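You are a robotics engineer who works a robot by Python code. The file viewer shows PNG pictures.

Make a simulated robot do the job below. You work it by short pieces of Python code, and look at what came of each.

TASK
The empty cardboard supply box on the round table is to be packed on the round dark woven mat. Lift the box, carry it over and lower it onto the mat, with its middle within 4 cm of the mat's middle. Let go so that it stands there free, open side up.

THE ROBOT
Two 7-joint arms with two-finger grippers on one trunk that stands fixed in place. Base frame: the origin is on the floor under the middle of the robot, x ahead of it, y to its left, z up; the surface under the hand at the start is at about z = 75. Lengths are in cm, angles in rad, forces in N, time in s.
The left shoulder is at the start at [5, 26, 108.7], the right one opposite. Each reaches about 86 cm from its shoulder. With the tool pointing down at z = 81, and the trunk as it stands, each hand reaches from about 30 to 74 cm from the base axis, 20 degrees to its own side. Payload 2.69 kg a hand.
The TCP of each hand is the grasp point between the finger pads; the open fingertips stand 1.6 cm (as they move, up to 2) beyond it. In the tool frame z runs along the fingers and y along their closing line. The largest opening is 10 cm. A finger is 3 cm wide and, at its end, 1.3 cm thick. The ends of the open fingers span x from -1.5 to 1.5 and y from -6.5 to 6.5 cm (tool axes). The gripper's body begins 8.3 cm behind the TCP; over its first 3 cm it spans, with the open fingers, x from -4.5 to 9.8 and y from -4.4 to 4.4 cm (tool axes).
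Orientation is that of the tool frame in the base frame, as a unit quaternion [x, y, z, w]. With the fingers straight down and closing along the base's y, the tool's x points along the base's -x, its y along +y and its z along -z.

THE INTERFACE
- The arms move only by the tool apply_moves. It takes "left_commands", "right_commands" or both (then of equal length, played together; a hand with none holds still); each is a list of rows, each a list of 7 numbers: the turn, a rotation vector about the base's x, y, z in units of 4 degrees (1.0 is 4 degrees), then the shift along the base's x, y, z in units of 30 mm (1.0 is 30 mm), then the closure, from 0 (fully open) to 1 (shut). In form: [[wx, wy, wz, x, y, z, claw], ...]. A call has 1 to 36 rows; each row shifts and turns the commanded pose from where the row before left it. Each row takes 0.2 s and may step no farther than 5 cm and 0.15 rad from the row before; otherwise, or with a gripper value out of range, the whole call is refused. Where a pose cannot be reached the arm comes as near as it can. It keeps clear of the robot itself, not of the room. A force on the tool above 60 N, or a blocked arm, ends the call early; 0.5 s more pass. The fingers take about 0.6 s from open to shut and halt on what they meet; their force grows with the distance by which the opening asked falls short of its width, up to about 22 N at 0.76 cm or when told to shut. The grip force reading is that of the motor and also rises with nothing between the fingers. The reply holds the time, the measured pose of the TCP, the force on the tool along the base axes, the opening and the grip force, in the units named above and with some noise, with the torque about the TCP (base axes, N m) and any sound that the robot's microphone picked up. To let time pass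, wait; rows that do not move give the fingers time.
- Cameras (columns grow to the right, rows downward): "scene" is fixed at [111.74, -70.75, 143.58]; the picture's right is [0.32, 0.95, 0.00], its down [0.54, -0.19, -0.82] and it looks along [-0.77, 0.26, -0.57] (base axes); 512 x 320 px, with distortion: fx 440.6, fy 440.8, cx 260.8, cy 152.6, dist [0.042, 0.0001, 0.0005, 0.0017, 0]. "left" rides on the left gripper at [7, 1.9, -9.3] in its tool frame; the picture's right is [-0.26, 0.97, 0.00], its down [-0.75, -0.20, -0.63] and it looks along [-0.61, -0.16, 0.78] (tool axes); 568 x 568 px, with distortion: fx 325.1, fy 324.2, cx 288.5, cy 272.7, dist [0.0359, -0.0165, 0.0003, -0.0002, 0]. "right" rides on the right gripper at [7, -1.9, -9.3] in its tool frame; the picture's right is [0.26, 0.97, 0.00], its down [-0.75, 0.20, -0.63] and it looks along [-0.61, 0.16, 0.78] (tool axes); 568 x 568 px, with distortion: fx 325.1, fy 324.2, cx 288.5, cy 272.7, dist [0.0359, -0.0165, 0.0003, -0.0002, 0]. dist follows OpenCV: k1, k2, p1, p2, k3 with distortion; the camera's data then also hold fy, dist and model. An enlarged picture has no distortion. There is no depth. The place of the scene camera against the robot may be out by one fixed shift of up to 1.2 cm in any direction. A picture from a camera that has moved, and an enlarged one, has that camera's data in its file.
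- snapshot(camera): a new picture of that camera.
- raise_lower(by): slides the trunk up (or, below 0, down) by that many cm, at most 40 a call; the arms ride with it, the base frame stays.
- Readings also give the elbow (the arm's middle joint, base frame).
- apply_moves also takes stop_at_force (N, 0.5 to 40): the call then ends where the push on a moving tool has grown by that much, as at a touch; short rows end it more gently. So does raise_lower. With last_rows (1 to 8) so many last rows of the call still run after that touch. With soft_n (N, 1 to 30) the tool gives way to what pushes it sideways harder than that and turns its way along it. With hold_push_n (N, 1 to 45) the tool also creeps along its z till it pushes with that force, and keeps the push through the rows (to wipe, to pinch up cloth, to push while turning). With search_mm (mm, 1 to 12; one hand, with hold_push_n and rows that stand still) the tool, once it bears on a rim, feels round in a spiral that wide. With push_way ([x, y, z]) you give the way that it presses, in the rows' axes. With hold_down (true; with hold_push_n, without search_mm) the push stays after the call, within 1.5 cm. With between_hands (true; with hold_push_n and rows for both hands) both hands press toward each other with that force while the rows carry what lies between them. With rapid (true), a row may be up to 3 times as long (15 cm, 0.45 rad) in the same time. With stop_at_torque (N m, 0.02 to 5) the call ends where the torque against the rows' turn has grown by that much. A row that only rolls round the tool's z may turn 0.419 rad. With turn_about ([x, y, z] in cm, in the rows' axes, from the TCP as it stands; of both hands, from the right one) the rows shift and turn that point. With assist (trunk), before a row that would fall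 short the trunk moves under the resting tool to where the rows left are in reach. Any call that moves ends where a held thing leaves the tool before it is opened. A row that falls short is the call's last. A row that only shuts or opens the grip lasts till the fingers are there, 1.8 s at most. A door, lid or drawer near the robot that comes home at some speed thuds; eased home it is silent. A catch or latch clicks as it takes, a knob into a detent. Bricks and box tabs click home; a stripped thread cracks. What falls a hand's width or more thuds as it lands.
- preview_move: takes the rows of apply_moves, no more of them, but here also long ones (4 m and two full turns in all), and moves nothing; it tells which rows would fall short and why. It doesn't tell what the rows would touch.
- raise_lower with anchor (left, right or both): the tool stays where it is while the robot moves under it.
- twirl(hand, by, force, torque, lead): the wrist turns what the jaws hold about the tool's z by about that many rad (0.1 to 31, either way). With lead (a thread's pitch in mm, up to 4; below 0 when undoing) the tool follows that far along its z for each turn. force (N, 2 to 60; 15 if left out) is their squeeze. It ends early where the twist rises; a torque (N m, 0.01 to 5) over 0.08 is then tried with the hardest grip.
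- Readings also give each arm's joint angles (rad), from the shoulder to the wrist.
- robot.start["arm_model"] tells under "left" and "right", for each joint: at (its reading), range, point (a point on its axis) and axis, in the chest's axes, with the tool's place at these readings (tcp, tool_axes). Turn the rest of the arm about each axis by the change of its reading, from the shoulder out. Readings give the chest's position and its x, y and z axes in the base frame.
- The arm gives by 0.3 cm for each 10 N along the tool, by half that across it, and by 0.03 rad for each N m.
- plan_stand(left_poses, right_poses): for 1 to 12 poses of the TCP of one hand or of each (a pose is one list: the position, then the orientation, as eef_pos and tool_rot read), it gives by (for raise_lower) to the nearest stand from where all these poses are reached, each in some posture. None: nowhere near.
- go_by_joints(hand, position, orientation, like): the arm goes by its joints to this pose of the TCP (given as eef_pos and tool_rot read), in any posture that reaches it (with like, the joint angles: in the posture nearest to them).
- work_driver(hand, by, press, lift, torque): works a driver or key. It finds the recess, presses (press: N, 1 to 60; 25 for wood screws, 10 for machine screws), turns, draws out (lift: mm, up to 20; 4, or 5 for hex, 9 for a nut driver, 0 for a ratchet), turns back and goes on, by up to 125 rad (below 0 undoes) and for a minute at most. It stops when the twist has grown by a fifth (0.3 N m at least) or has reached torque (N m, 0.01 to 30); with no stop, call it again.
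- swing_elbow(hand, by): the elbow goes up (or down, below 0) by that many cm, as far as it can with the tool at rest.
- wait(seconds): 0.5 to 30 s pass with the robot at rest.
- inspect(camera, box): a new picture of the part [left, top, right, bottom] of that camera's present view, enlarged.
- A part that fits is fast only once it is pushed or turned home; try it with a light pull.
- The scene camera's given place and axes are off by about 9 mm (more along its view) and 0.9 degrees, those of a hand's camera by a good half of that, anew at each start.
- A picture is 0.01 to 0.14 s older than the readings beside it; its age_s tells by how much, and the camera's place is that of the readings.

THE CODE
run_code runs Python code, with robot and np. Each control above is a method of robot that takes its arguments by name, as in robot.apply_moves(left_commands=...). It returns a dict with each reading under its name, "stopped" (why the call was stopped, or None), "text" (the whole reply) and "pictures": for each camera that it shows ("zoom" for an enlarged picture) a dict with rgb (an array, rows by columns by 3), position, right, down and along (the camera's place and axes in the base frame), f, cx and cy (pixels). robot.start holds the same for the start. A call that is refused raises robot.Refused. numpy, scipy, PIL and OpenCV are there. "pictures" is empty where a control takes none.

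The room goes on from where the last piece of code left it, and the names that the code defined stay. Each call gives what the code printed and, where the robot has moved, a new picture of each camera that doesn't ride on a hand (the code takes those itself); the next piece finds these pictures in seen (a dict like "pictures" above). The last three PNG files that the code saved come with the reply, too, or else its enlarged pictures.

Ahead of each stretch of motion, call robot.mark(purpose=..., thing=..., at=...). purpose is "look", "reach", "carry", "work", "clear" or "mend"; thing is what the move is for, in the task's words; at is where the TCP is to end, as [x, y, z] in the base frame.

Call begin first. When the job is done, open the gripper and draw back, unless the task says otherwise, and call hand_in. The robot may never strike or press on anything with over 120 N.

Request:
begin()

```text
The code runs in /workdir/runs/start0.
time_s: 0.0
left_eef_pos: [44.48, -3.12, 103.93]
left_tool_rot: [-0.001, 1.0, 0.0, 0.0]
left_ft_force: [0.4, -0.3, -0.2]
left_ft_torque: [0.01, -0.03, -0.01]
left_width: 9.99
left_grasp_force: 0.0
left_joint angles: [1.85, 0.103, -1.44, 1.442, -1.312, 1.759, -1.758]
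left_elbow: [36.66, 27.24, 118.02]
right_eef_pos: [36.51, -49.61, 100.15]
right_tool_rot: [0.001, 1.0, 0.0, 0.0]
right_ft_force: [0.6, -0.1, -0.4]
right_ft_torque: [-0.01, 0.03, 0.01]
right_width: 10.01
right_grasp_force: 0.1
right_joint angles: [0.147, 1.806, 0.047, 1.899, 1.857, -1.677, 0.333]
right_elbow: [5.55, -57.93, 116.63]
trunk travel left (down, up): [-14.5, 17.8]
chest position: [0.17, 0.01, 108.67]
chest axes: [[1.0, 0.0, 0.0], [0.0, 1.0, 0.0], [0.0, 0.0, 1.0]]
at 0 s; pictures: scene
```

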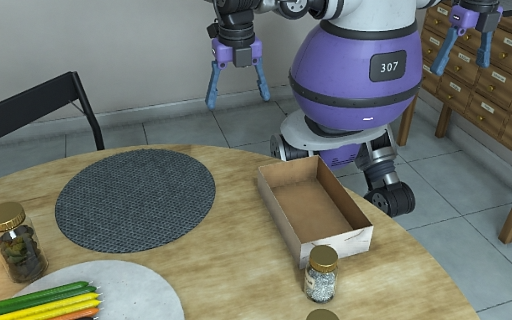

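```python
from PIL import Image
import cv2
print(robot.start.keys())
print(robot.start['arm_model'])
P={}
for c in ['scene','left','right']:
    r=robot.snapshot(camera=c)
    P[c]=r['pictures'][c]
    print({k:v for k,v in P[c].items() if k!='rgb'})
    im=Image.fromarray(P[c]['rgb']); 
    im=im.resize((im.width*2,im.height*2),Image.LANCZOS)
    im.save(c+'.png')
```

```text
dict_keys(['stopped', 'text', 'time_s', 'left_eef_pos', 'left_tool_rot', 'left_ft_force', 'left_ft_torque', 'left_width', 'left_grasp_force', 'left_joint angles', 'left_elbow', 'right_eef_pos', 'right_tool_rot', 'right_ft_force', 'right_ft_torque', 'right_width', 'right_grasp_force', 'right_joint angles', 'right_elbow', 'trunk travel left (down, up)', 'chest position', 'chest axes', 'pictures', 'arm_model'])
{'left': {'at': [1.84953, 0.1021, -1.43972, 1.44234, -1.31196, 1.75894, -1.75685], 'range': [[-1.15192, 2.96706], [-0.40143, 2.56563], [-2.56563, 2.56563], [0.03491, 2.51327], [-2.86234, 2.86234], [-2.00713, 2.00713], [-3.00197, 3.00197]], 'point': [[5.0, 19.14, 0.0], [5.0, 26.0, 0.0], [14.47, 27.01, 2.71], [36.68, 27.39, 9.34], [40.44, 17.97, 11.76], [44.43, -3.03, 15.83], [44.43, -3.04, 10.33]], 'axis': [[0.0, -1.0, 0.0], [-0.2751, 0.0, 0.9614], [-0.9564, -0.102, -0.2737], [0.2856, -0.13, -0.9495], [-0.1833, 0.9651, -0.1872], [0.9824, 0.1867, 0.0003], [-0.0004, 0.0002, 1.0]], 'slides': [False, False, False, False, False, False, False], 'tcp': [44.44, -3.04, -4.67], 'tool_axes': [[-1.0, -0.0017, -0.0004], [-0.0017, 1.0, -0.0002], [0.0004, -0.0002, -1.0]]}, 'right': {'at': [0.14678, 1.80676, 0.04782, 1.89962, 1.85738, -1.67813, 0.33266], 'range': [[-1.15192, 2.96706], [-0.40143, 2.56563], [-2.56563, 2.56563], [0.03491, 2.51327], [-2.86234, 2.86234], [-2.00713, 2.00713], [-3.00197, 3.00197]], 'point':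 [[5.0, -19.14, 0.0], [5.0, -26.0, 0.0], [4.66, -35.63, 2.29], [5.83, -58.06, 8.02], [16.03, -56.57, 9.68], [36.48, -49.51, 12.01], [36.48, -49.51, 6.51]], 'axis': [[0.0, -1.0, 0.0], [-0.9892, 0.0, -0.1463], [-0.0342, -0.9723, 0.2313], [-0.1893, 0.2335, 0.9537], [0.9398, 0.3245, 0.1071], [0.3264, -0.9452, -0.0002], [0.0, 0.0002, -1.0]], 'slides': [False, False, False, False, False, False, False], 'tcp': [36.48, -49.51, -8.49], 'tool_axes': [[-1.0, 0.0002, 0.0], [0.0002, 1.0, 0.0002], [0.0, 0.0002, -1.0]]}}
{'position': array([111.74, -70.75, 143.58]), 'right': array([0.3237, 0.9462, 0.    ]), 'down': array([ 0.5438, -0.186 , -0.8183]), 'along': array([-0.7743,  0.2649, -0.5748]), 'f': 440.6, 'cx': 260.8, 'cy': 152.6, 'fy': 440.8, 'dist': array([0.042 , 0.0001, 0.0005, 0.0017, 0.    ]), 'model': 'radial', 'age_s': 0.102}
{'position': array([ 37.36,  -1.11, 113.24]), 'right': array([ 2.556e-01,  9.668e-01, -6.000e-04]), 'down': array([ 0.7497, -0.1977,  0.6316]), 'along': array([ 0.6105, -0.1618, -0.7753]), 'f': 325.1, 'cx': 288.5, 'cy': 272.7, 'fy': 324.2, 'dist': array([ 0.0359, -0.0165,  0.0003, -0.0002,  0.    ]), 'model': 'radial', 'age_s': 0.018}
{'position': array([ 29.53, -51.36, 109.41]), 'right': array([-0.258 ,  0.9661,  0.001 ]), 'down': array([0.7516, 0.2001, 0.6284]), 'along': array([ 0.607 ,  0.1628, -0.7778]), 'f': 325.1, 'cx': 288.5, 'cy': 272.7, 'fy': 324.2, 'dist': array([ 0.0359, -0.0165,  0.0003, -0.0002,  0.    ]), 'model': 'radial', 'age_s': 0.045}
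at 0 s; pictures: scene.png, left.png, right.png
```

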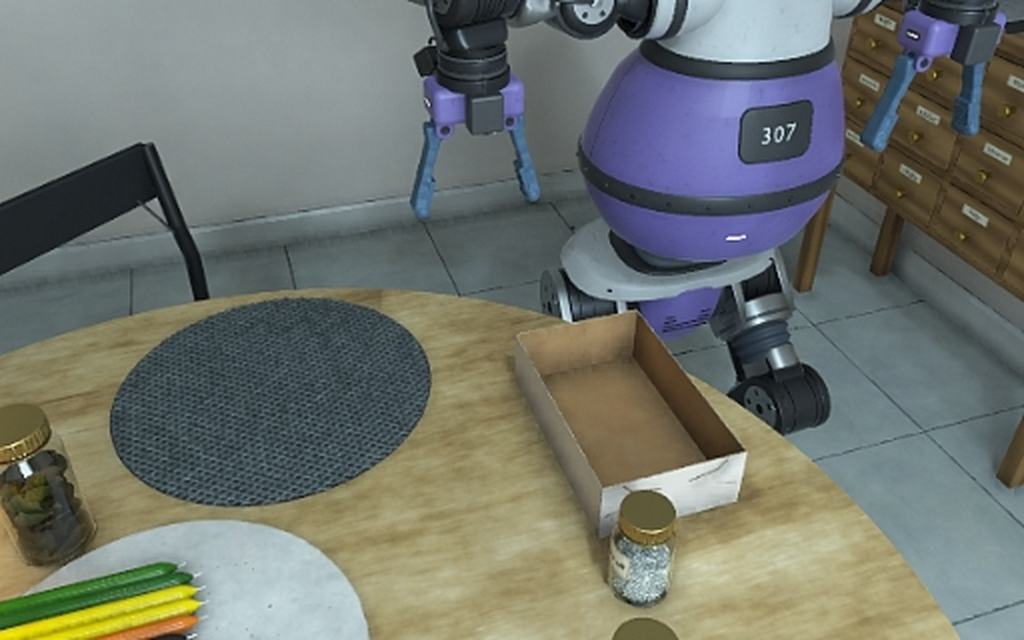

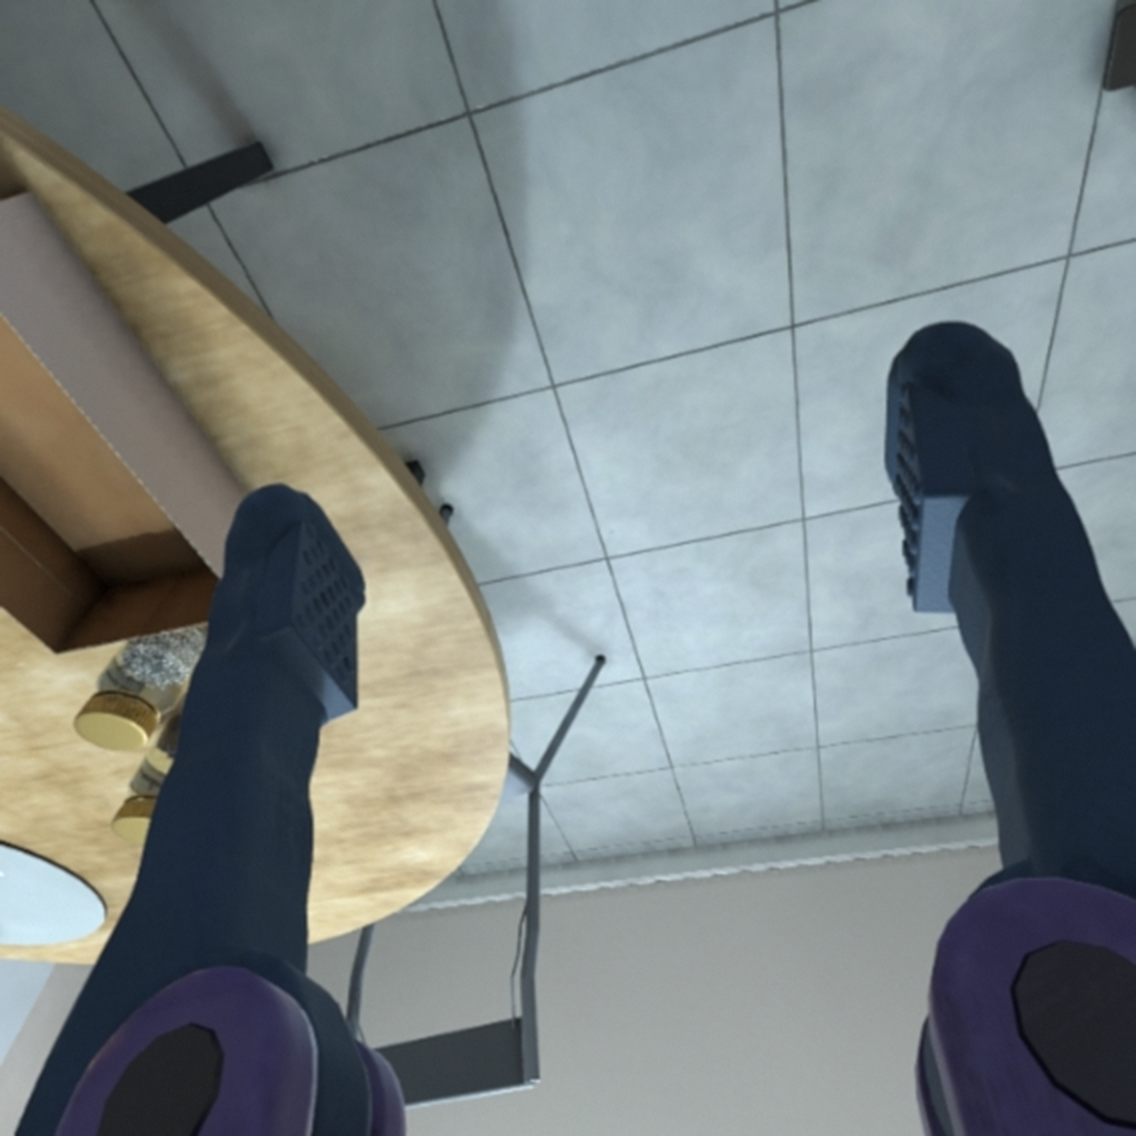

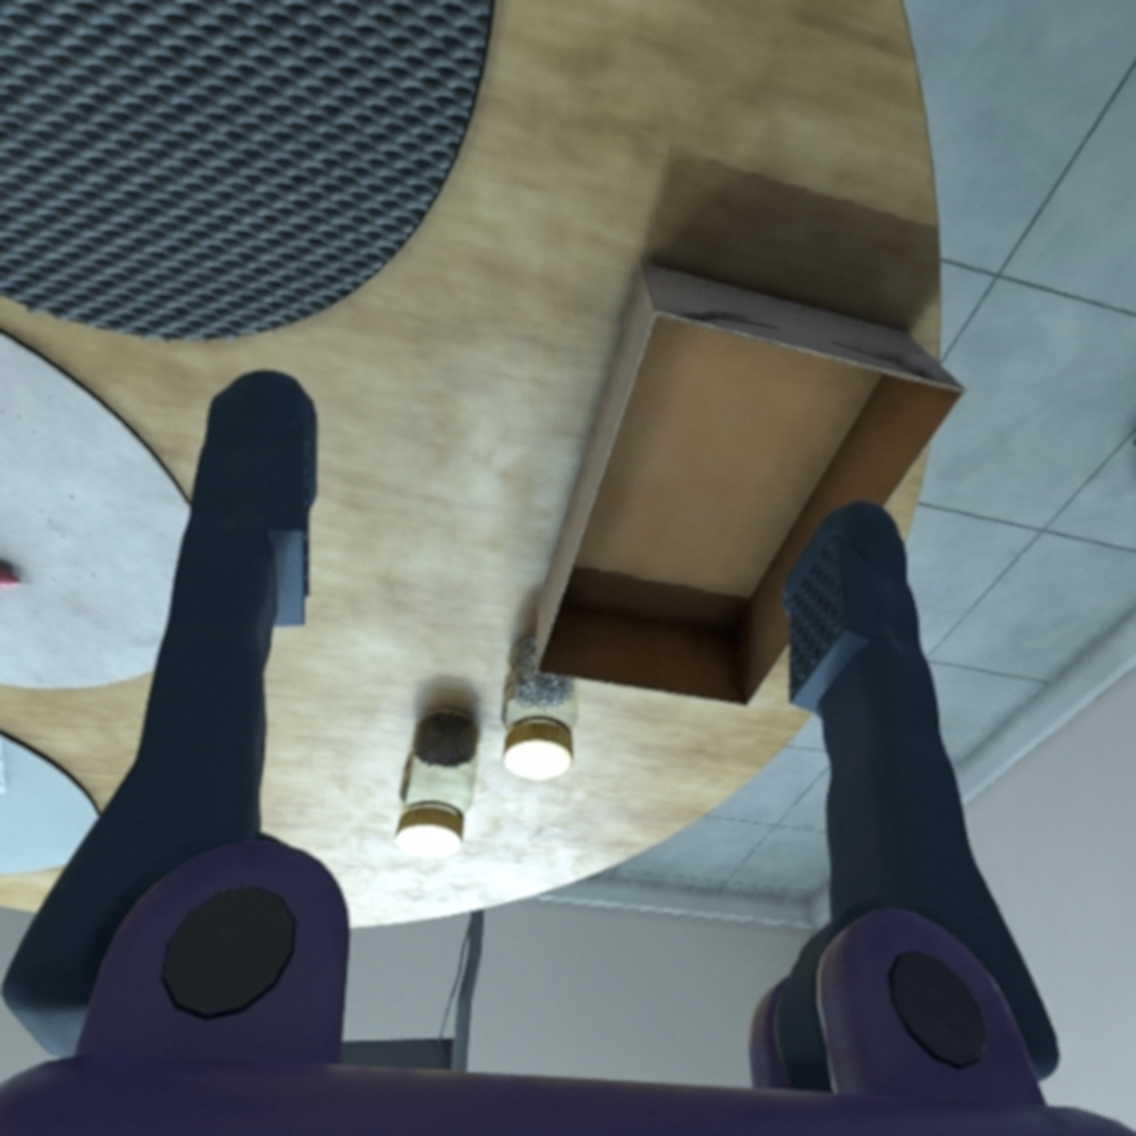

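```python
Z={}
for n,c,b in [('zs','scene',[245,140,385,280]),('zr','right',[255,120,495,360]),('zm','scene',[45,120,225,280])]:
    r=robot.inspect(camera=c,box=b)
    Z[n]=r['pictures']['zoom']
    print({k:v for k,v in Z[n].items() if k!='rgb'},Z[n]['rgb'].shape)
    Image.fromarray(Z[n]['rgb']).save(n+'.png')
```

```text
{'position': array([111.74, -70.75, 143.58]), 'right': array([0.3237, 0.9462, 0.    ]), 'down': array([ 0.5438, -0.186 , -0.8183]), 'along': array([-0.7743,  0.2649, -0.5748]), 'f': 1011.2, 'cx': 132.3, 'cy': 28.8, 'age_s': 0.102} (320, 512, 3)
{'position': array([ 29.53, -51.36, 109.41]), 'right': array([-0.258 ,  0.9661,  0.001 ]), 'down': array([0.7516, 0.2001, 0.6284]), 'along': array([ 0.607 ,  0.1628, -0.7778]), 'f': 771.5, 'cx': 81.3, 'cy': 360.8, 'age_s': 0.045} (568, 568, 3)
{'position': array([111.74, -70.75, 143.58]), 'right': array([0.3237, 0.9462, 0.    ]), 'down': array([ 0.5438, -0.186 , -0.8183]), 'along': array([-0.7743,  0.2649, -0.5748]), 'f': 884.3, 'cx': 506.8, 'cy': 65.3, 'age_s': 0.102} (320, 512, 3)
at 0 s; pictures: zs.png, zr.png, zm.png
```

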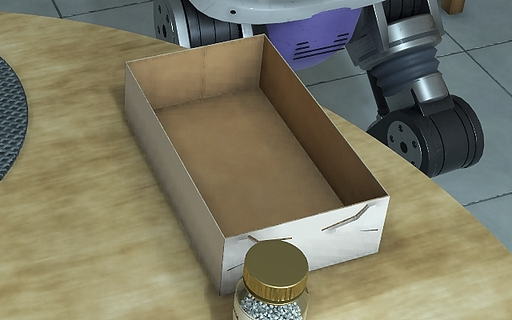

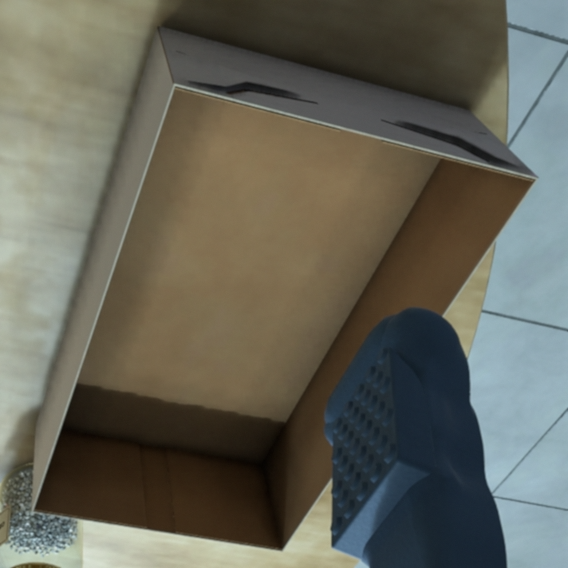

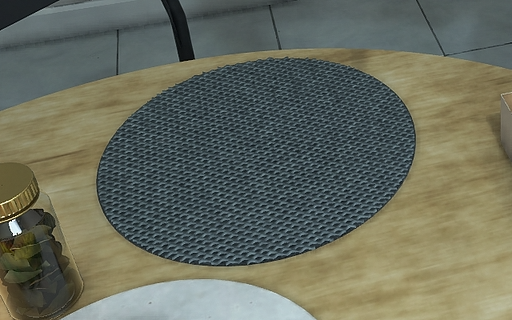

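```python
def ray(p,u,v):
    fy=p.get('fy',p['f'])
    if 'dist' in p:
        K=np.array([[p['f'],0,p['cx']],[0,fy,p['cy']],[0,0,1]])
        x,y=cv2.undistortPoints(np.array([[[u,v]]],float),K,np.array(p['dist']))[0,0]
    else:
        x=(u-p['cx'])/p['f'];y=(v-p['cy'])/fy
    d=np.array(p['along'])+x*np.array(p['right'])+y*np.array(p['down'])
    return np.array(p['position'],float),d/np.linalg.norm(d)
def atz(p,u,v,z):
    o,d=ray(p,u,v);return o+d*(z-o[2])/d[2]
def tri(*obs):
    A=np.zeros((3,3));b=np.zeros(3);rs=[ray(*o) for o in obs]
    for o,d in rs:
        M=np.eye(3)-np.outer(d,d);A+=M;b+=M@o
    X=np.linalg.solve(A,b)
    return X,[float(np.linalg.norm(np.cross(X-o,d))) for o,d in rs]
def proj(p,X):
    d=np.array(X,float)-p['position'];x=d@p['right']/(d@p['along']);y=d@p['down']/(d@p['along'])
    if 'dist' in p:
        k1,k2,p1,p2,k3=p['dist'];r2=x*x+y*y;s=1+k1*r2+k2*r2*r2
        x,y=x*s+2*p1*x*y+p2*(r2+2*x*x),y*s+p1*(r2+2*y*y)+2*p2*x*y
    return np.array([p['cx']+p['f']*x,p['cy']+p.get('fy',p['f'])*y])
np.set_printoptions(precision=2,suppress=True)
zs,zr,zm=Z['zs'],Z['zr'],Z['zm']
pairs={'nearR':((125.5,62),(174.5,85.5)),'nearL':((265,34.5),(537,178)),'farL':((389.5,196.5),(282,549.5)),'farR':((224.5,237.5),(32.5,511))}
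for k,(a,b) in pairs.items():
    X,e=tri((zs,*a),(zr,*b));print(k,X,e, atz(zs,*a,X[2]),atz(zr,*b,X[2]))
print('bottom nearR',tri((zs,125,117),(zr,160,26)))
print('bottom farR',atz(zs,220,295,75),'farL',atz(zs,379,251.5,75),'nearR',atz(zs,125,117,75),atz(zr,160,26,75),'nearL',atz(zr,471,111,75))
print('left cam farR top',tri((P['left'],28,326),(zr,32.5,511)),tri((P['left'],28,326),(zs,224.5,237.5)))
def circ(pts):
    pts=np.array(pts)[:,:2];A=np.c_[2*pts,np.ones(len(pts))];s=np.linalg.lstsq(A,(pts**2).sum(1),rcond=None)[0]
    R=np.sqrt(s[2]+s[0]**2+s[1]**2);return s[:2],R,np.linalg.norm(pts-s[:2],axis=1)-R
mp=[(97,182),(110,222),(150,251),(215,266),(280,259),(350,231),(400,185),(416,138),(400,97),(350,66),(290,57),(230,64),(165,91),(120,130)]
print(circ([atz(zm,*q,75.3) for q in mp]))
mr=[(247,3),(240,50),(220,100),(180,142),(140,163),(100,170),(50,165),(3,149)]
print(circ([atz(P['right'],*q,75.3) for q in mr]))
print('jar',tri((P['scene'],323.5,255),(P['right'],269,379)))
```

```text
nearR [ 37.21 -46.06  84.46] [0.1118446068414845, 0.1118446068414813] [ 37.19 -45.95  84.46] [ 37.19 -46.18  84.46]
nearL [ 37.24 -31.62  83.92] [0.6873590744770125, 0.6873590744770255] [ 36.7  -30.8   83.92] [ 37.14 -32.48  83.92]
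farL [ 60.66 -30.94  82.91] [0.6031007786383062, 0.6031007786383037] [ 60.35 -30.21  82.91] [ 60.28 -31.69  82.91]
farR [ 60.4  -45.55  83.19] [0.18392044819787806, 0.18392044819789405] [ 60.37 -45.35  83.19] [ 60.32 -45.73  83.19]
bottom nearR (array([ 37.25, -46.06,  77.57]), [0.012723383165261943, 0.012723383165257231])
bottom farR [ 59.4  -44.89  75.  ] farL [ 59.46 -29.44  75.  ] nearR [ 34.35 -45.08  75.  ] [ 37.87 -45.64  75.  ] nearL [ 37.72 -30.8   75.  ]
left cam farR top (array([ 61.92, -45.46,  81.94]), [0.08690352908479426, 0.08690352908480478]) (array([ 60.9 , -44.9 ,  82.96]), [0.7234804500896381, 0.7234804500896427])
(array([ 26.16, -72.26]), np.float64(18.48957229879932), array([-0.18, -0.12, -0.08,  0.24,  0.25,  0.16, -0.11, -0.22, -0.24,
       -0.06,  0.2 ,  0.38,  0.06, -0.3 ]))
(array([ 30.57, -72.35]), np.float64(17.86966671973728), array([-0.1 ,  0.08,  0.13, -0.11, -0.06,  0.02,  0.07, -0.02]))
jar (array([ 65.97, -43.97,  85.47]), [0.2565150578959227, 0.25651505789592205])
at 0 s; pictures: none, as the robot has not moved
```

```python
from PIL import ImageDraw
for n,c,b in [('zf1','scene',[190,55,286,115]),('zf2','scene',[416,25,512,85]),('zl','left',[0,60,300,360])]:
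    r=robot.inspect(camera=c,box=b)
    Z[n]=r['pictures']['zoom']
    im=Image.fromarray(Z[n]['rgb']);im=im.resize((im.width*2,im.height*2),Image.LANCZOS);d=ImageDraw.Draw(im)
    if c=='scene':
        for h in ['left','right']:
            t=np.array(robot.start[h+'_eef_pos'])
            for s in (-1,1):
                for off in ([0,s*5.65,-1.6],[0,s*5,0]):
                    u=proj(Z[n],t+off)*2+.5;d.ellipse([u[0]-3,u[1]-3,u[0]+3,u[1]+3],outline='red');print(n,h,off,u)
    im.save(n+'.png')
```

```text
zf1 left [0, -5.65, -1.6] [2635.43  308.4 ]
zf1 left [0, -5, 0] [2682.4   228.91]
zf1 left [0, 5.65, -1.6] [3104.25  227.62]
zf1 left [0, 5, 0] [3100.78  158.84]
zf1 right [0, -5.65, -1.6] [239.21 670.02]
zf1 right [0, -5, 0] [267.84 590.02]
zf1 right [0, 5.65, -1.6] [807.06 573.86]
zf1 right [0, 5, 0] [775.61 506.25]
zf2 left [0, -5.65, -1.6] [254.27 619.57]
zf2 left [0, -5, 0] [301.4  539.82]
zf2 left [0, 5.65, -1.6] [724.65 538.52]
zf2 left [0, 5, 0] [721.16 469.52]
zf2 right [0, -5.65, -1.6] [-2149.91   982.39]
zf2 right [0, -5, 0] [-2121.18   902.13]
zf2 right [0, 5.65, -1.6] [-1580.17   885.92]
zf2 right [0, 5, 0] [-1611.73   818.07]
at 0 s; pictures: zf1.png, zf2.png, zl.png
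```

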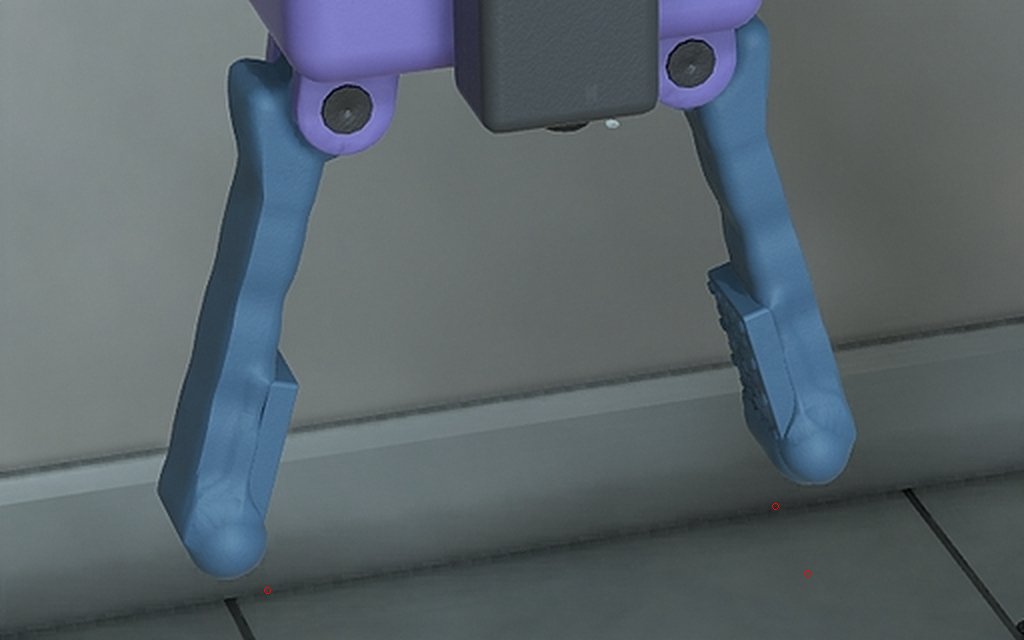

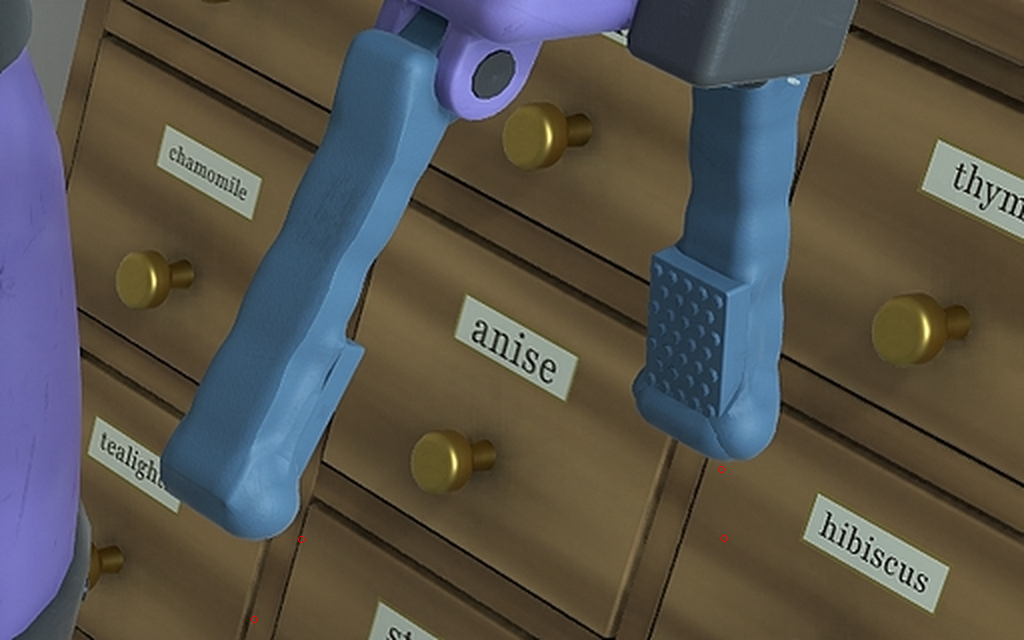

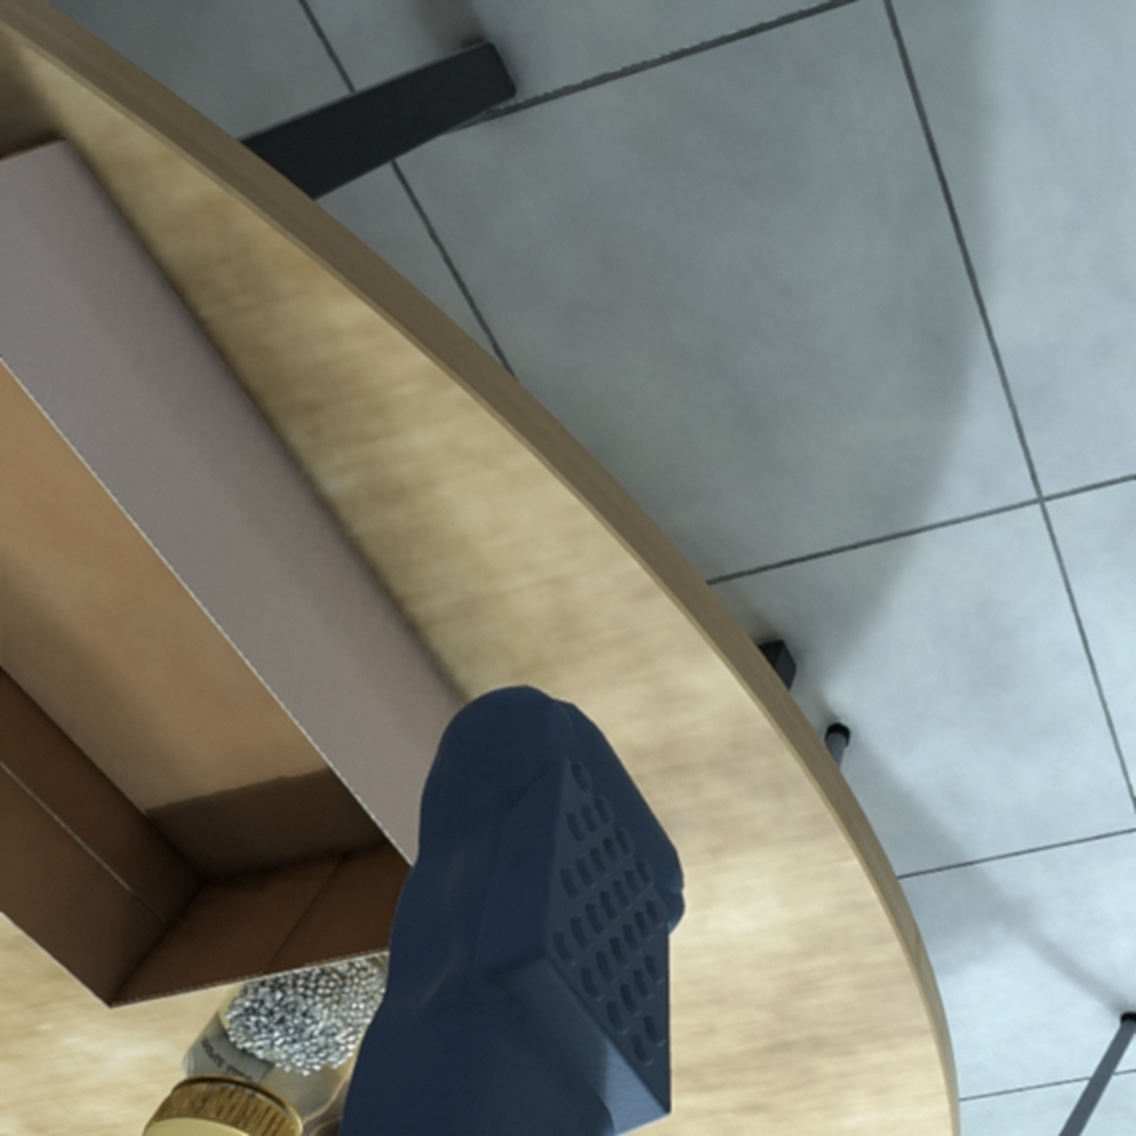

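```python
from scipy.optimize import least_squares
from scipy.spatial.transform import Rotation as Rot
def adj(p,e):
    q=dict(p);R=Rot.from_rotvec(e[3:]).as_matrix()
    q['position']=np.array(p['position'])+e[:3]
    for k in('right','down','along'):q[k]=R@np.array(p[k])
    return q
def corners(b,zt):
    x,y,a,L,W,H=b;c,s=np.cos(a),np.sin(a);o={}
    for k,(i,j) in {'nearR':(-1,-1),'nearL':(-1,1),'farL':(1,1),'farR':(1,-1)}.items():
        p=np.array([x+c*i*L/2-s*j*W/2,y+s*i*L/2+c*j*W/2,zt]);o['b'+k]=p;o[k]=p+[0,0,H]
    return o
h2=lambda u,v:np.array([(u-.5)/2,(v-.5)/2])
tR=np.array(robot.start['right_eef_pos']);tL=np.array(robot.start['left_eef_pos'])
def res(x):
    es,er,el=x[:6],x[6:12],x[12:18];zt=x[18];C=corners(x[19:25],zt);m=x[25:28]
    r=list(es[:3]/0.8)+list(es[3:]/0.012)+list(er[:3]/.35)+list(er[3:]/.006)+list(el[:3]/.35)+list(el[3:]/.006)+[(zt-75)/1.0]
    S=adj(zs,es);Rr=adj(zr,er);L=adj(Z['zl'],el)
    for k,(a,b) in pairs.items():
        r+=list(proj(S,C[k])-a)+list((proj(Rr,C[k])-b)/1.3)
    for k,a in {'bnearR':(125,117),'bfarR':(220,295),'bfarL':(379,251.5)}.items(): r+=list((proj(S,C[k])-a)/1.5)
    for k,a in {'bnearR':(160,26),'bnearL':(471,111)}.items(): r+=list((proj(Rr,C[k])-a)/2)
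    for k,a in {'farR':h2(110,1007),'bnearL':h2(64,140)}.items(): r+=list((proj(L,C[k])-a)/1.3)
    for n,t,a,b in[('zf1',tR,(225,538),(812,447)),('zf2',tL,(260,500),(740,422))]:
        F=adj(Z[n],es)
        r+=list((proj(F,t+[.75,-5.75,-.85])-h2(*a))/4)+list((proj(F,t+[.75,5.75,-.85])-h2(*b))/4)
    M=adj(zm,es);R0=adj(P['right'],er)
    for q in mp:r.append((np.linalg.norm(atz(M,*q,zt+.3)[:2]-m[:2])-m[2])/.25)
    for q in mr:r.append((np.linalg.norm(atz(R0,*q,zt+.3)[:2]-m[:2])-m[2])/.2)
    return np.array(r)
x0=np.r_[np.zeros(18),75,49,-38,0,24,15,7.5,29,-72,18]
sol=least_squares(res,x0,x_scale=np.r_[[1,1,1,.01,.01,.01]*3,1,1,1,.01,1,1,1,1,1,1]);X=sol.x
np.set_printoptions(precision=3,suppress=True)
sd=np.sqrt(np.diag(np.linalg.inv(sol.jac.T@sol.jac)))
print(X[:18].reshape(3,6));print('zt',X[18],'box',X[19:25],'mat',X[25:]);print(sd[18:]);print(sol.fun.round(1))
es,er=X[:6],X[6:12]
print('jar',tri((adj(P['scene'],es),323.5,255),(adj(P['right'],er),269,379)))
print('jar2 base',atz(adj(P['scene'],es),28,270,X[18]),'plate edge',atz(adj(P['scene'],es),110,260,X[18]+1))
for yy in (-1,1):
    W=X[23]
    print(yy,robot.plan_stand(right_poses=[[X[19],X[20]+yy*W/2,80,0,1,0,0],[X[25],X[26]+yy*W/2,80,0,1,0,0]])['text'])
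```

```text
[[ 1.04  -0.15  -0.685  0.003 -0.013  0.002]
 [-0.556 -0.185  0.326  0.007 -0.006 -0.003]
 [ 0.293 -0.301 -0.31   0.002  0.001  0.002]]
zt 74.91518972005147 box [ 49.939 -37.95    0.006  24.511  15.081   6.874] mat [ 30.308 -72.344  17.881]
[0.23  0.197 0.141 0.004 0.12  0.084 0.085 0.294 0.206 0.116]
[ 1.3 -0.2 -0.9  0.2 -1.1  0.1 -1.6 -0.5  0.9  1.2 -1.1 -0.5  0.8 -0.9
 -0.9  0.3  0.2  0.4 -0.1  0.8  0.3  0.  -1.1 -0.  -0.8  0.4  0.4 -0.1
 -0.8  0.7  0.9  0.4  1.5 -0.1 -0.4  0.7 -1.2 -0.   0.2 -1.2 -0.1 -0.7
  0.5 -1.1  0.2  0.1 -0.7 -0.2  0.6 -0.1 -0.2 -0.6 -0.3 -0.   0.3  0.2
  0.4 -0.2 -0.1 -0.3  0.5  0.3  0.1 -0.4 -0.3 -0.2  0.   0.5  0.9 -0.1
 -1.  -0.5  0.3  0.5 -0.7 -0.4  0.2  0.6  0.3]
jar (array([ 67.867, -43.881,  84.498]), [0.009780863158621353, 0.00978086315861956])
jar2 base [ 45.793 -94.436  74.915] plate edge [ 49.275 -79.572  75.915]
-1 by: 0.0
1 by: 0.0
at 0 s; pictures: scene
```

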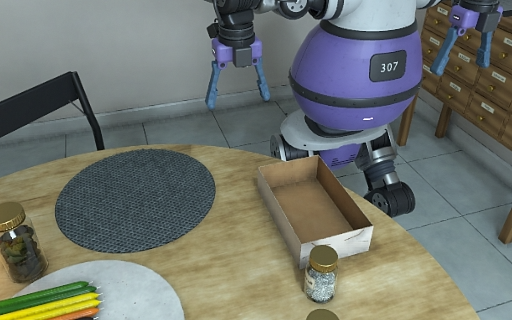

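```python
def rows_from(pts,start,claws):
    out=[];p=np.array(start,float)
    for q,c in zip(pts,claws):
        q=np.array(q,float);out.append([0,0,0,*((q-p)/3).tolist(),float(c)]);p=q
    return out
def bez(ctrl,n):
    ctrl=np.array(ctrl,float);t=np.linspace(0,1,400)[:,None,None];c=np.repeat(ctrl[None],400,0)
    while c.shape[1]>1:c=c[:,:-1]*(1-t)+c[:,1:]*t
    c=c[:,0];s=np.r_[0,np.cumsum(np.linalg.norm(np.diff(c,axis=0),axis=1))]
    u=np.arange(1,n+1)/n;u=(3*u**2-2*u**3)*s[-1]
    return np.stack([np.interp(u,s,c[:,i]) for i in range(3)],1)
for yy in(-1,1):
    G=np.array([49.9,-37.95+yy*7.48,79.3]);D=np.array([30.3,-72.35+yy*7.48,79.6])
    pts=[G+[0,0,8],G,G+[0,0,8],(G+D)/2+[0,0,9],D+[0,0,7],D,D+[0,0,15]]
    print(yy,robot.preview_move(right_commands=rows_from(pts,tR,[.5]*7))['text'])
```

```text
-1 every row is in reach
1 every row is in reach
at 0 s; pictures: scene
```

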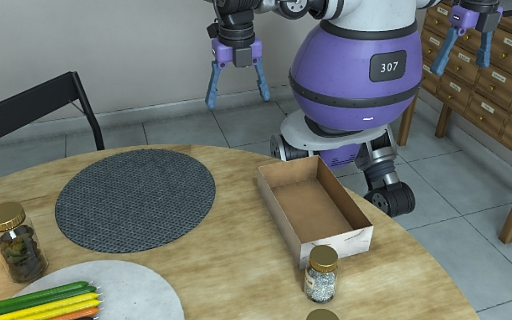

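```python
G=np.array([49.9,-45.43,79.3])
pts=bez([tR,[47,-46,98],G+[0,0,14],G+[0,0,8],G],12)
print(pts)
robot.mark(purpose='reach',thing='cardboard supply box',at=G.tolist())
cl=np.minimum(.5,np.arange(1,13)/7*.5)
r=robot.apply_moves(right_commands=rows_from(pts,tR,cl));print(r['text'])
cmd=G.copy()
p=robot.snapshot(camera='right')['pictures']['right'];Pg=p
def overlay(p,e,C,name,k=2):
    im=Image.fromarray(p['rgb']);im=im.resize((im.width*k,im.height*k),Image.LANCZOS);d=ImageDraw.Draw(im);q=adj(p,e)
    for a,b in[('nearR','farR'),('farR','farL'),('farL','nearL'),('nearL','nearR')]:
        for t in np.linspace(0,1,15):
            w=C[a]*(1-t)+C[b]*t
            if (w-q['position'])@q['along']>2:
                u=proj(q,w)*k+(k-1)/2;d.ellipse([u[0]-2,u[1]-2,u[0]+2,u[1]+2],outline='red')
    im.save(name)
overlay(p,er,corners(X[19:25],X[18]),'g.png')
```

```text
[[ 37.032 -49.431 100.039]
 [ 38.466 -48.943  99.691]
 [ 40.601 -48.229  99.024]
 [ 43.179 -47.391  97.881]
 [ 45.82  -46.568  96.021]
 [ 47.957 -45.94   93.291]
 [ 49.188 -45.605  90.001]
 [ 49.701 -45.476  86.705]
 [ 49.862 -45.438  83.766]
 [ 49.896 -45.431  81.417]
 [ 49.9   -45.43   79.862]
 [ 49.9   -45.43   79.3  ]]
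time_s: 2.8
left_eef_pos: [44.48, -3.12, 103.93]
left_tool_rot: [-0.001, 1.0, 0.0, 0.0]
left_ft_force: [-0.2, -1.1, 0.6]
left_ft_torque: [-0.02, 0.0, 0.05]
left_width: 9.99
left_grasp_force: 0.0
left_joint angles: [1.85, 0.103, -1.44, 1.442, -1.312, 1.759, -1.758]
left_elbow: [36.66, 27.24, 118.02]
right_eef_pos: [50.03, -45.41, 79.37]
right_tool_rot: [0.001, 1.0, 0.001, -0.001]
right_ft_force: [-0.3, 0.1, -0.2]
right_ft_torque: [-0.02, -0.02, -0.01]
right_width: 5.01
right_grasp_force: 0.0
right_joint angles: [-1.037, 2.243, 0.45, 1.524, 2.012, -0.946, 0.291]
right_elbow: [24.06, -51.27, 117.83]
right joints allow a turn about the tool's z of: [2.967, -3.316]
trunk travel left (down, up): [-14.5, 17.8]
chest position: [0.18, 0.01, 108.67]
chest axes: [[1.0, 0.0, -0.0001], [0.0, 1.0, 0.0], [0.0001, 0.0, 1.0]]
at 3 s; pictures: scene, g.png
```

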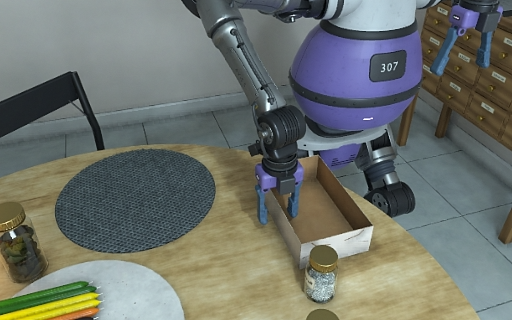

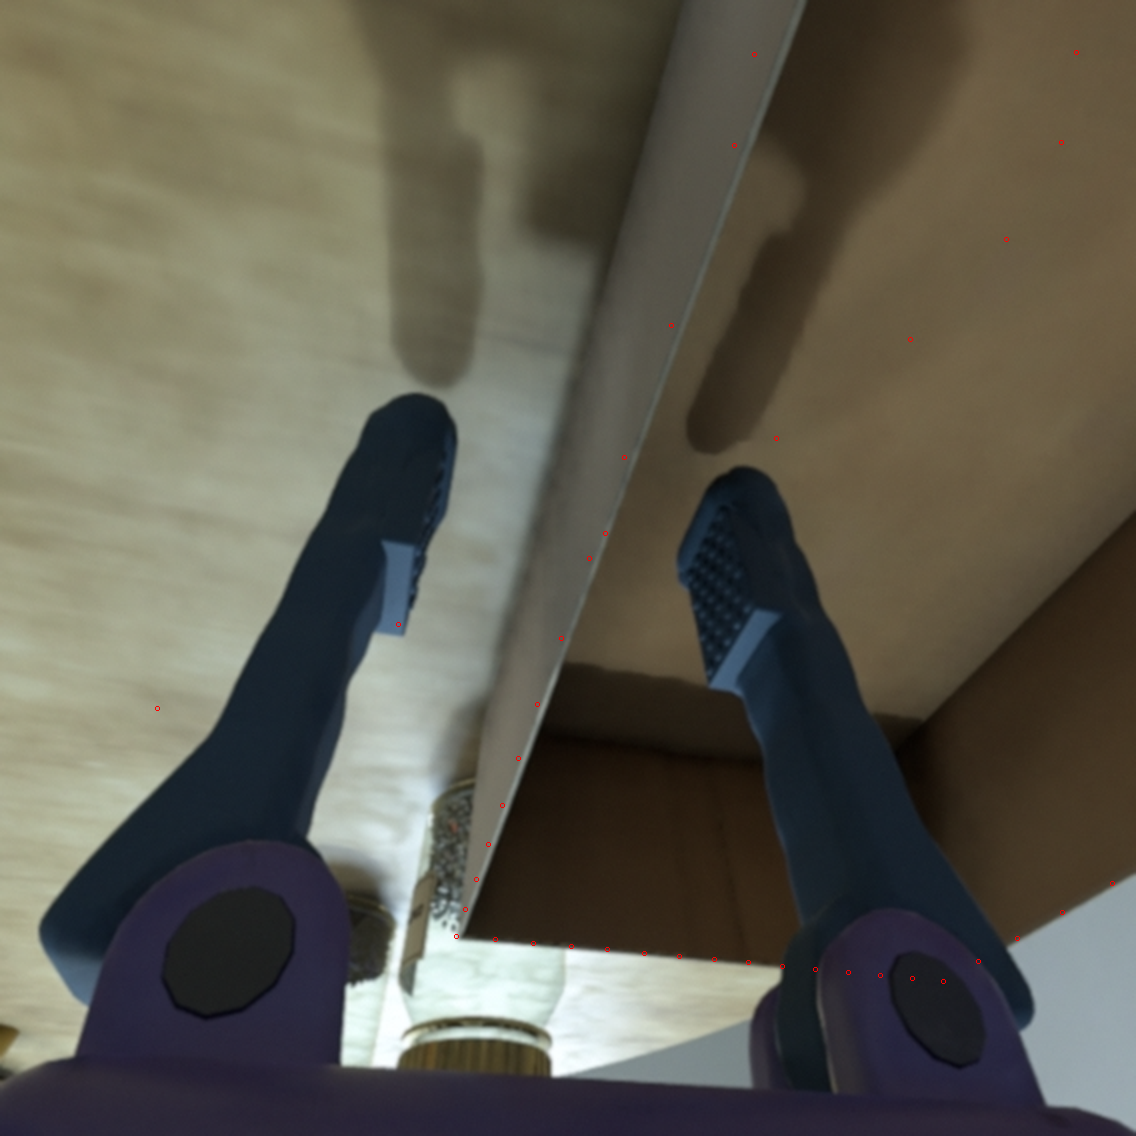

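```python
robot.mark(purpose='reach',thing='cardboard supply box',at=G.tolist())
r=robot.apply_moves(right_commands=[[0,0,0,0,0,0,.8],[0,0,0,0,0,0,1],[0,0,0,0,0,0,1]])
def show(r): print({k:r[k] for k in r if k.startswith('right_') or k in('stopped','time_s') or 'sound' in k})
print(r['text'])
p=robot.snapshot(camera='right')['pictures']['right'];Pc=p
Image.fromarray(p['rgb']).save('g.png')
```

```text
time_s: 4.0
left_eef_pos: [44.48, -3.12, 103.93]
left_tool_rot: [-0.001, 1.0, 0.0, 0.0]
left_ft_force: [-0.3, -0.4, 0.7]
left_mean force: [-0.02, 0.19, 0.02]
left_ft_torque: [0.0, -0.02, 0.0]
left_width: 9.99
left_grasp_force: 0.0
left_joint angles: [1.85, 0.103, -1.44, 1.442, -1.312, 1.759, -1.758]
left_elbow: [36.66, 27.24, 118.02]
right_eef_pos: [50.02, -45.41, 79.35]
right_tool_rot: [0.001, 1.0, 0.001, -0.001]
right_ft_force: [0.6, -0.2, -0.7]
right_mean force: [0.13, -0.13, -0.14]
right_ft_torque: [0.01, 0.02, 0.04]
right_width: 0.16
right_grasp_force: 18.4
right_joint angles: [-1.037, 2.243, 0.449, 1.524, 2.012, -0.944, 0.291]
right_elbow: [24.06, -51.27, 117.83]
right joints allow a turn about the tool's z of: [2.967, -3.316]
trunk travel left (down, up): [-14.5, 17.8]
chest position: [0.17, 0.01, 108.67]
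chest axes: [[1.0, 0.0, 0.0], [0.0, 1.0, 0.0], [0.0, 0.0, 1.0]]
at 4 s; pictures: scene, g.png
```

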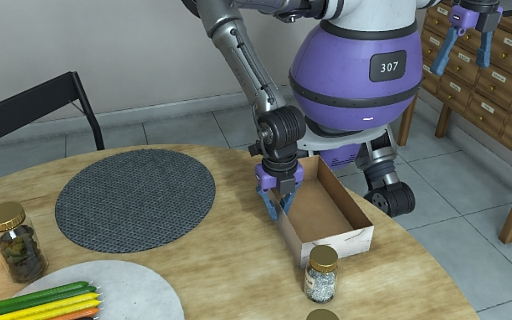

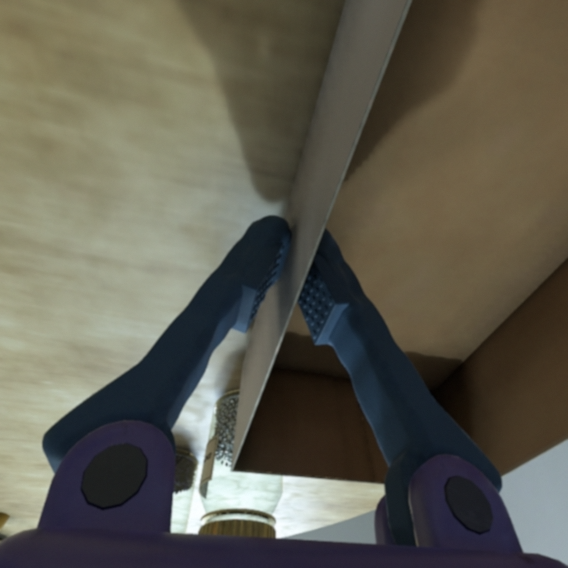

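```python
D=np.array([30.3,-79.83,79.6])
U=G+[-2.5,-3,10]
robot.mark(purpose='carry',thing='cardboard supply box',at=U.tolist())
pts=bez([G,G+[0,0,6],U],8)
r=robot.apply_moves(right_commands=rows_from(pts,cmd,[1]*8));cmd=U.copy();print(r['text'])
p=robot.snapshot(camera='right')['pictures']['right'];Pl=p
Image.fromarray(p['rgb']).save('g.png')
z=robot.inspect(camera='scene',box=[200,90,400,270])['pictures']['zoom']
b=X[19:25].copy();b[:2]+=(U-G)[:2]
overlay(z,es,corners(b,X[18]+10),'z.png')
```

```text
time_s: 5.8
left_eef_pos: [44.47, -3.12, 103.93]
left_tool_rot: [-0.001, 1.0, 0.0, 0.0]
left_ft_force: [0.4, -0.2, -0.2]
left_ft_torque: [0.02, 0.01, 0.0]
left_width: 9.99
left_grasp_force: 0.1
left_joint angles: [1.85, 0.103, -1.44, 1.442, -1.312, 1.759, -1.758]
left_elbow: [36.66, 27.24, 118.02]
right_eef_pos: [47.38, -48.19, 89.31]
right_tool_rot: [0.001, 1.0, 0.001, 0.0]
right_ft_force: [1.0, 0.0, -0.4]
right_ft_torque: [0.0, -0.01, -0.01]
right_width: 0.0
right_grasp_force: 19.0
right_joint angles: [-0.707, 2.112, 0.387, 1.614, 1.99, -1.19, 0.25]
right_elbow: [18.13, -53.85, 120.51]
right joints allow a turn about the tool's z of: [3.142, -3.316]
trunk travel left (down, up): [-14.5, 17.8]
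chest position: [0.16, 0.01, 108.67]
chest axes: [[1.0, 0.0, 0.0001], [0.0, 1.0, 0.0], [-0.0001, 0.0, 1.0]]
stopped in row 8 (right hand): the held thing left the tool; the commanded pose is now the measured one
at 6 s; pictures: scene, g.png, z.png
```

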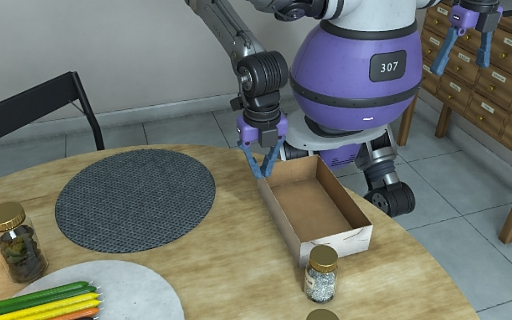

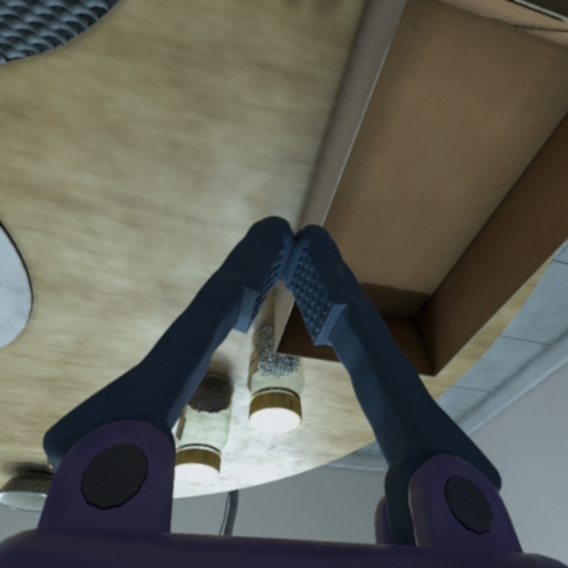

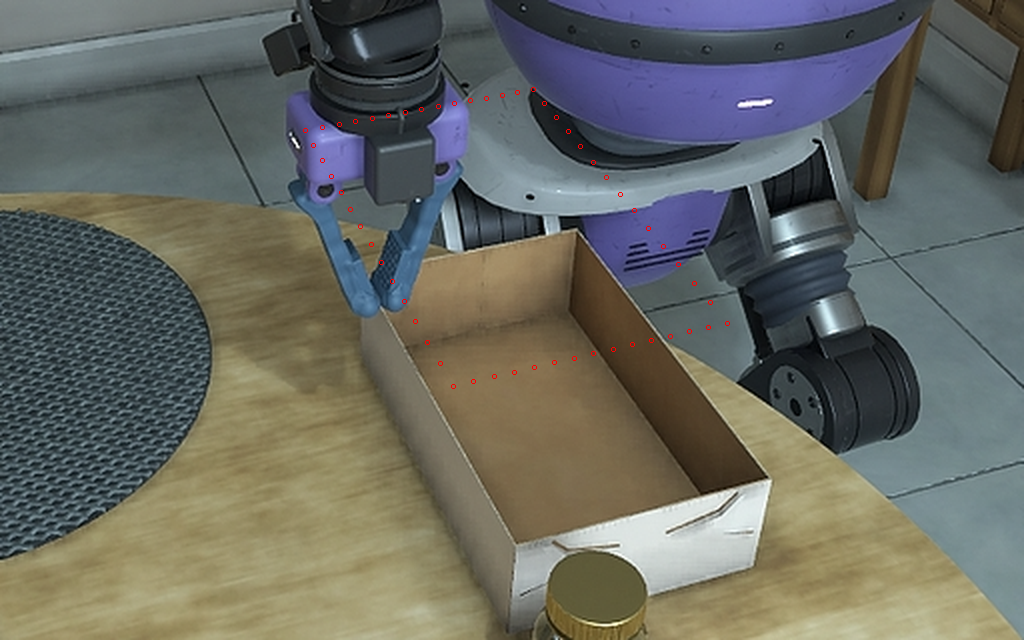

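```python
cmd=np.array(r['right_eef_pos'])
z2=robot.inspect(camera='scene',box=[245,140,385,280])['pictures']['zoom']
a=np.vstack([zs['rgb'],z2['rgb']]);dif=np.clip(np.abs(zs['rgb'].astype(int)-z2['rgb'])*3,0,255).astype(np.uint8)
Image.fromarray(np.hstack([a,np.vstack([dif,(zs['rgb']//2+z2['rgb']//2)])])).resize((1536,960),Image.LANCZOS).save('cmp.png')
z3=robot.inspect(camera='scene',box=[220,130,300,185])['pictures']['zoom']
Image.fromarray(z3['rgb']).resize((1024,640),Image.LANCZOS).save('f.png')
z4=robot.inspect(camera='right',box=[210,195,380,365])['pictures']['zoom']
Image.fromarray((255*(z4['rgb']/255)**.6).astype(np.uint8)).resize((1000,1000),Image.LANCZOS).save('f2.png')
```

```text
at 6 s; pictures: cmp.png, f.png, f2.png
```

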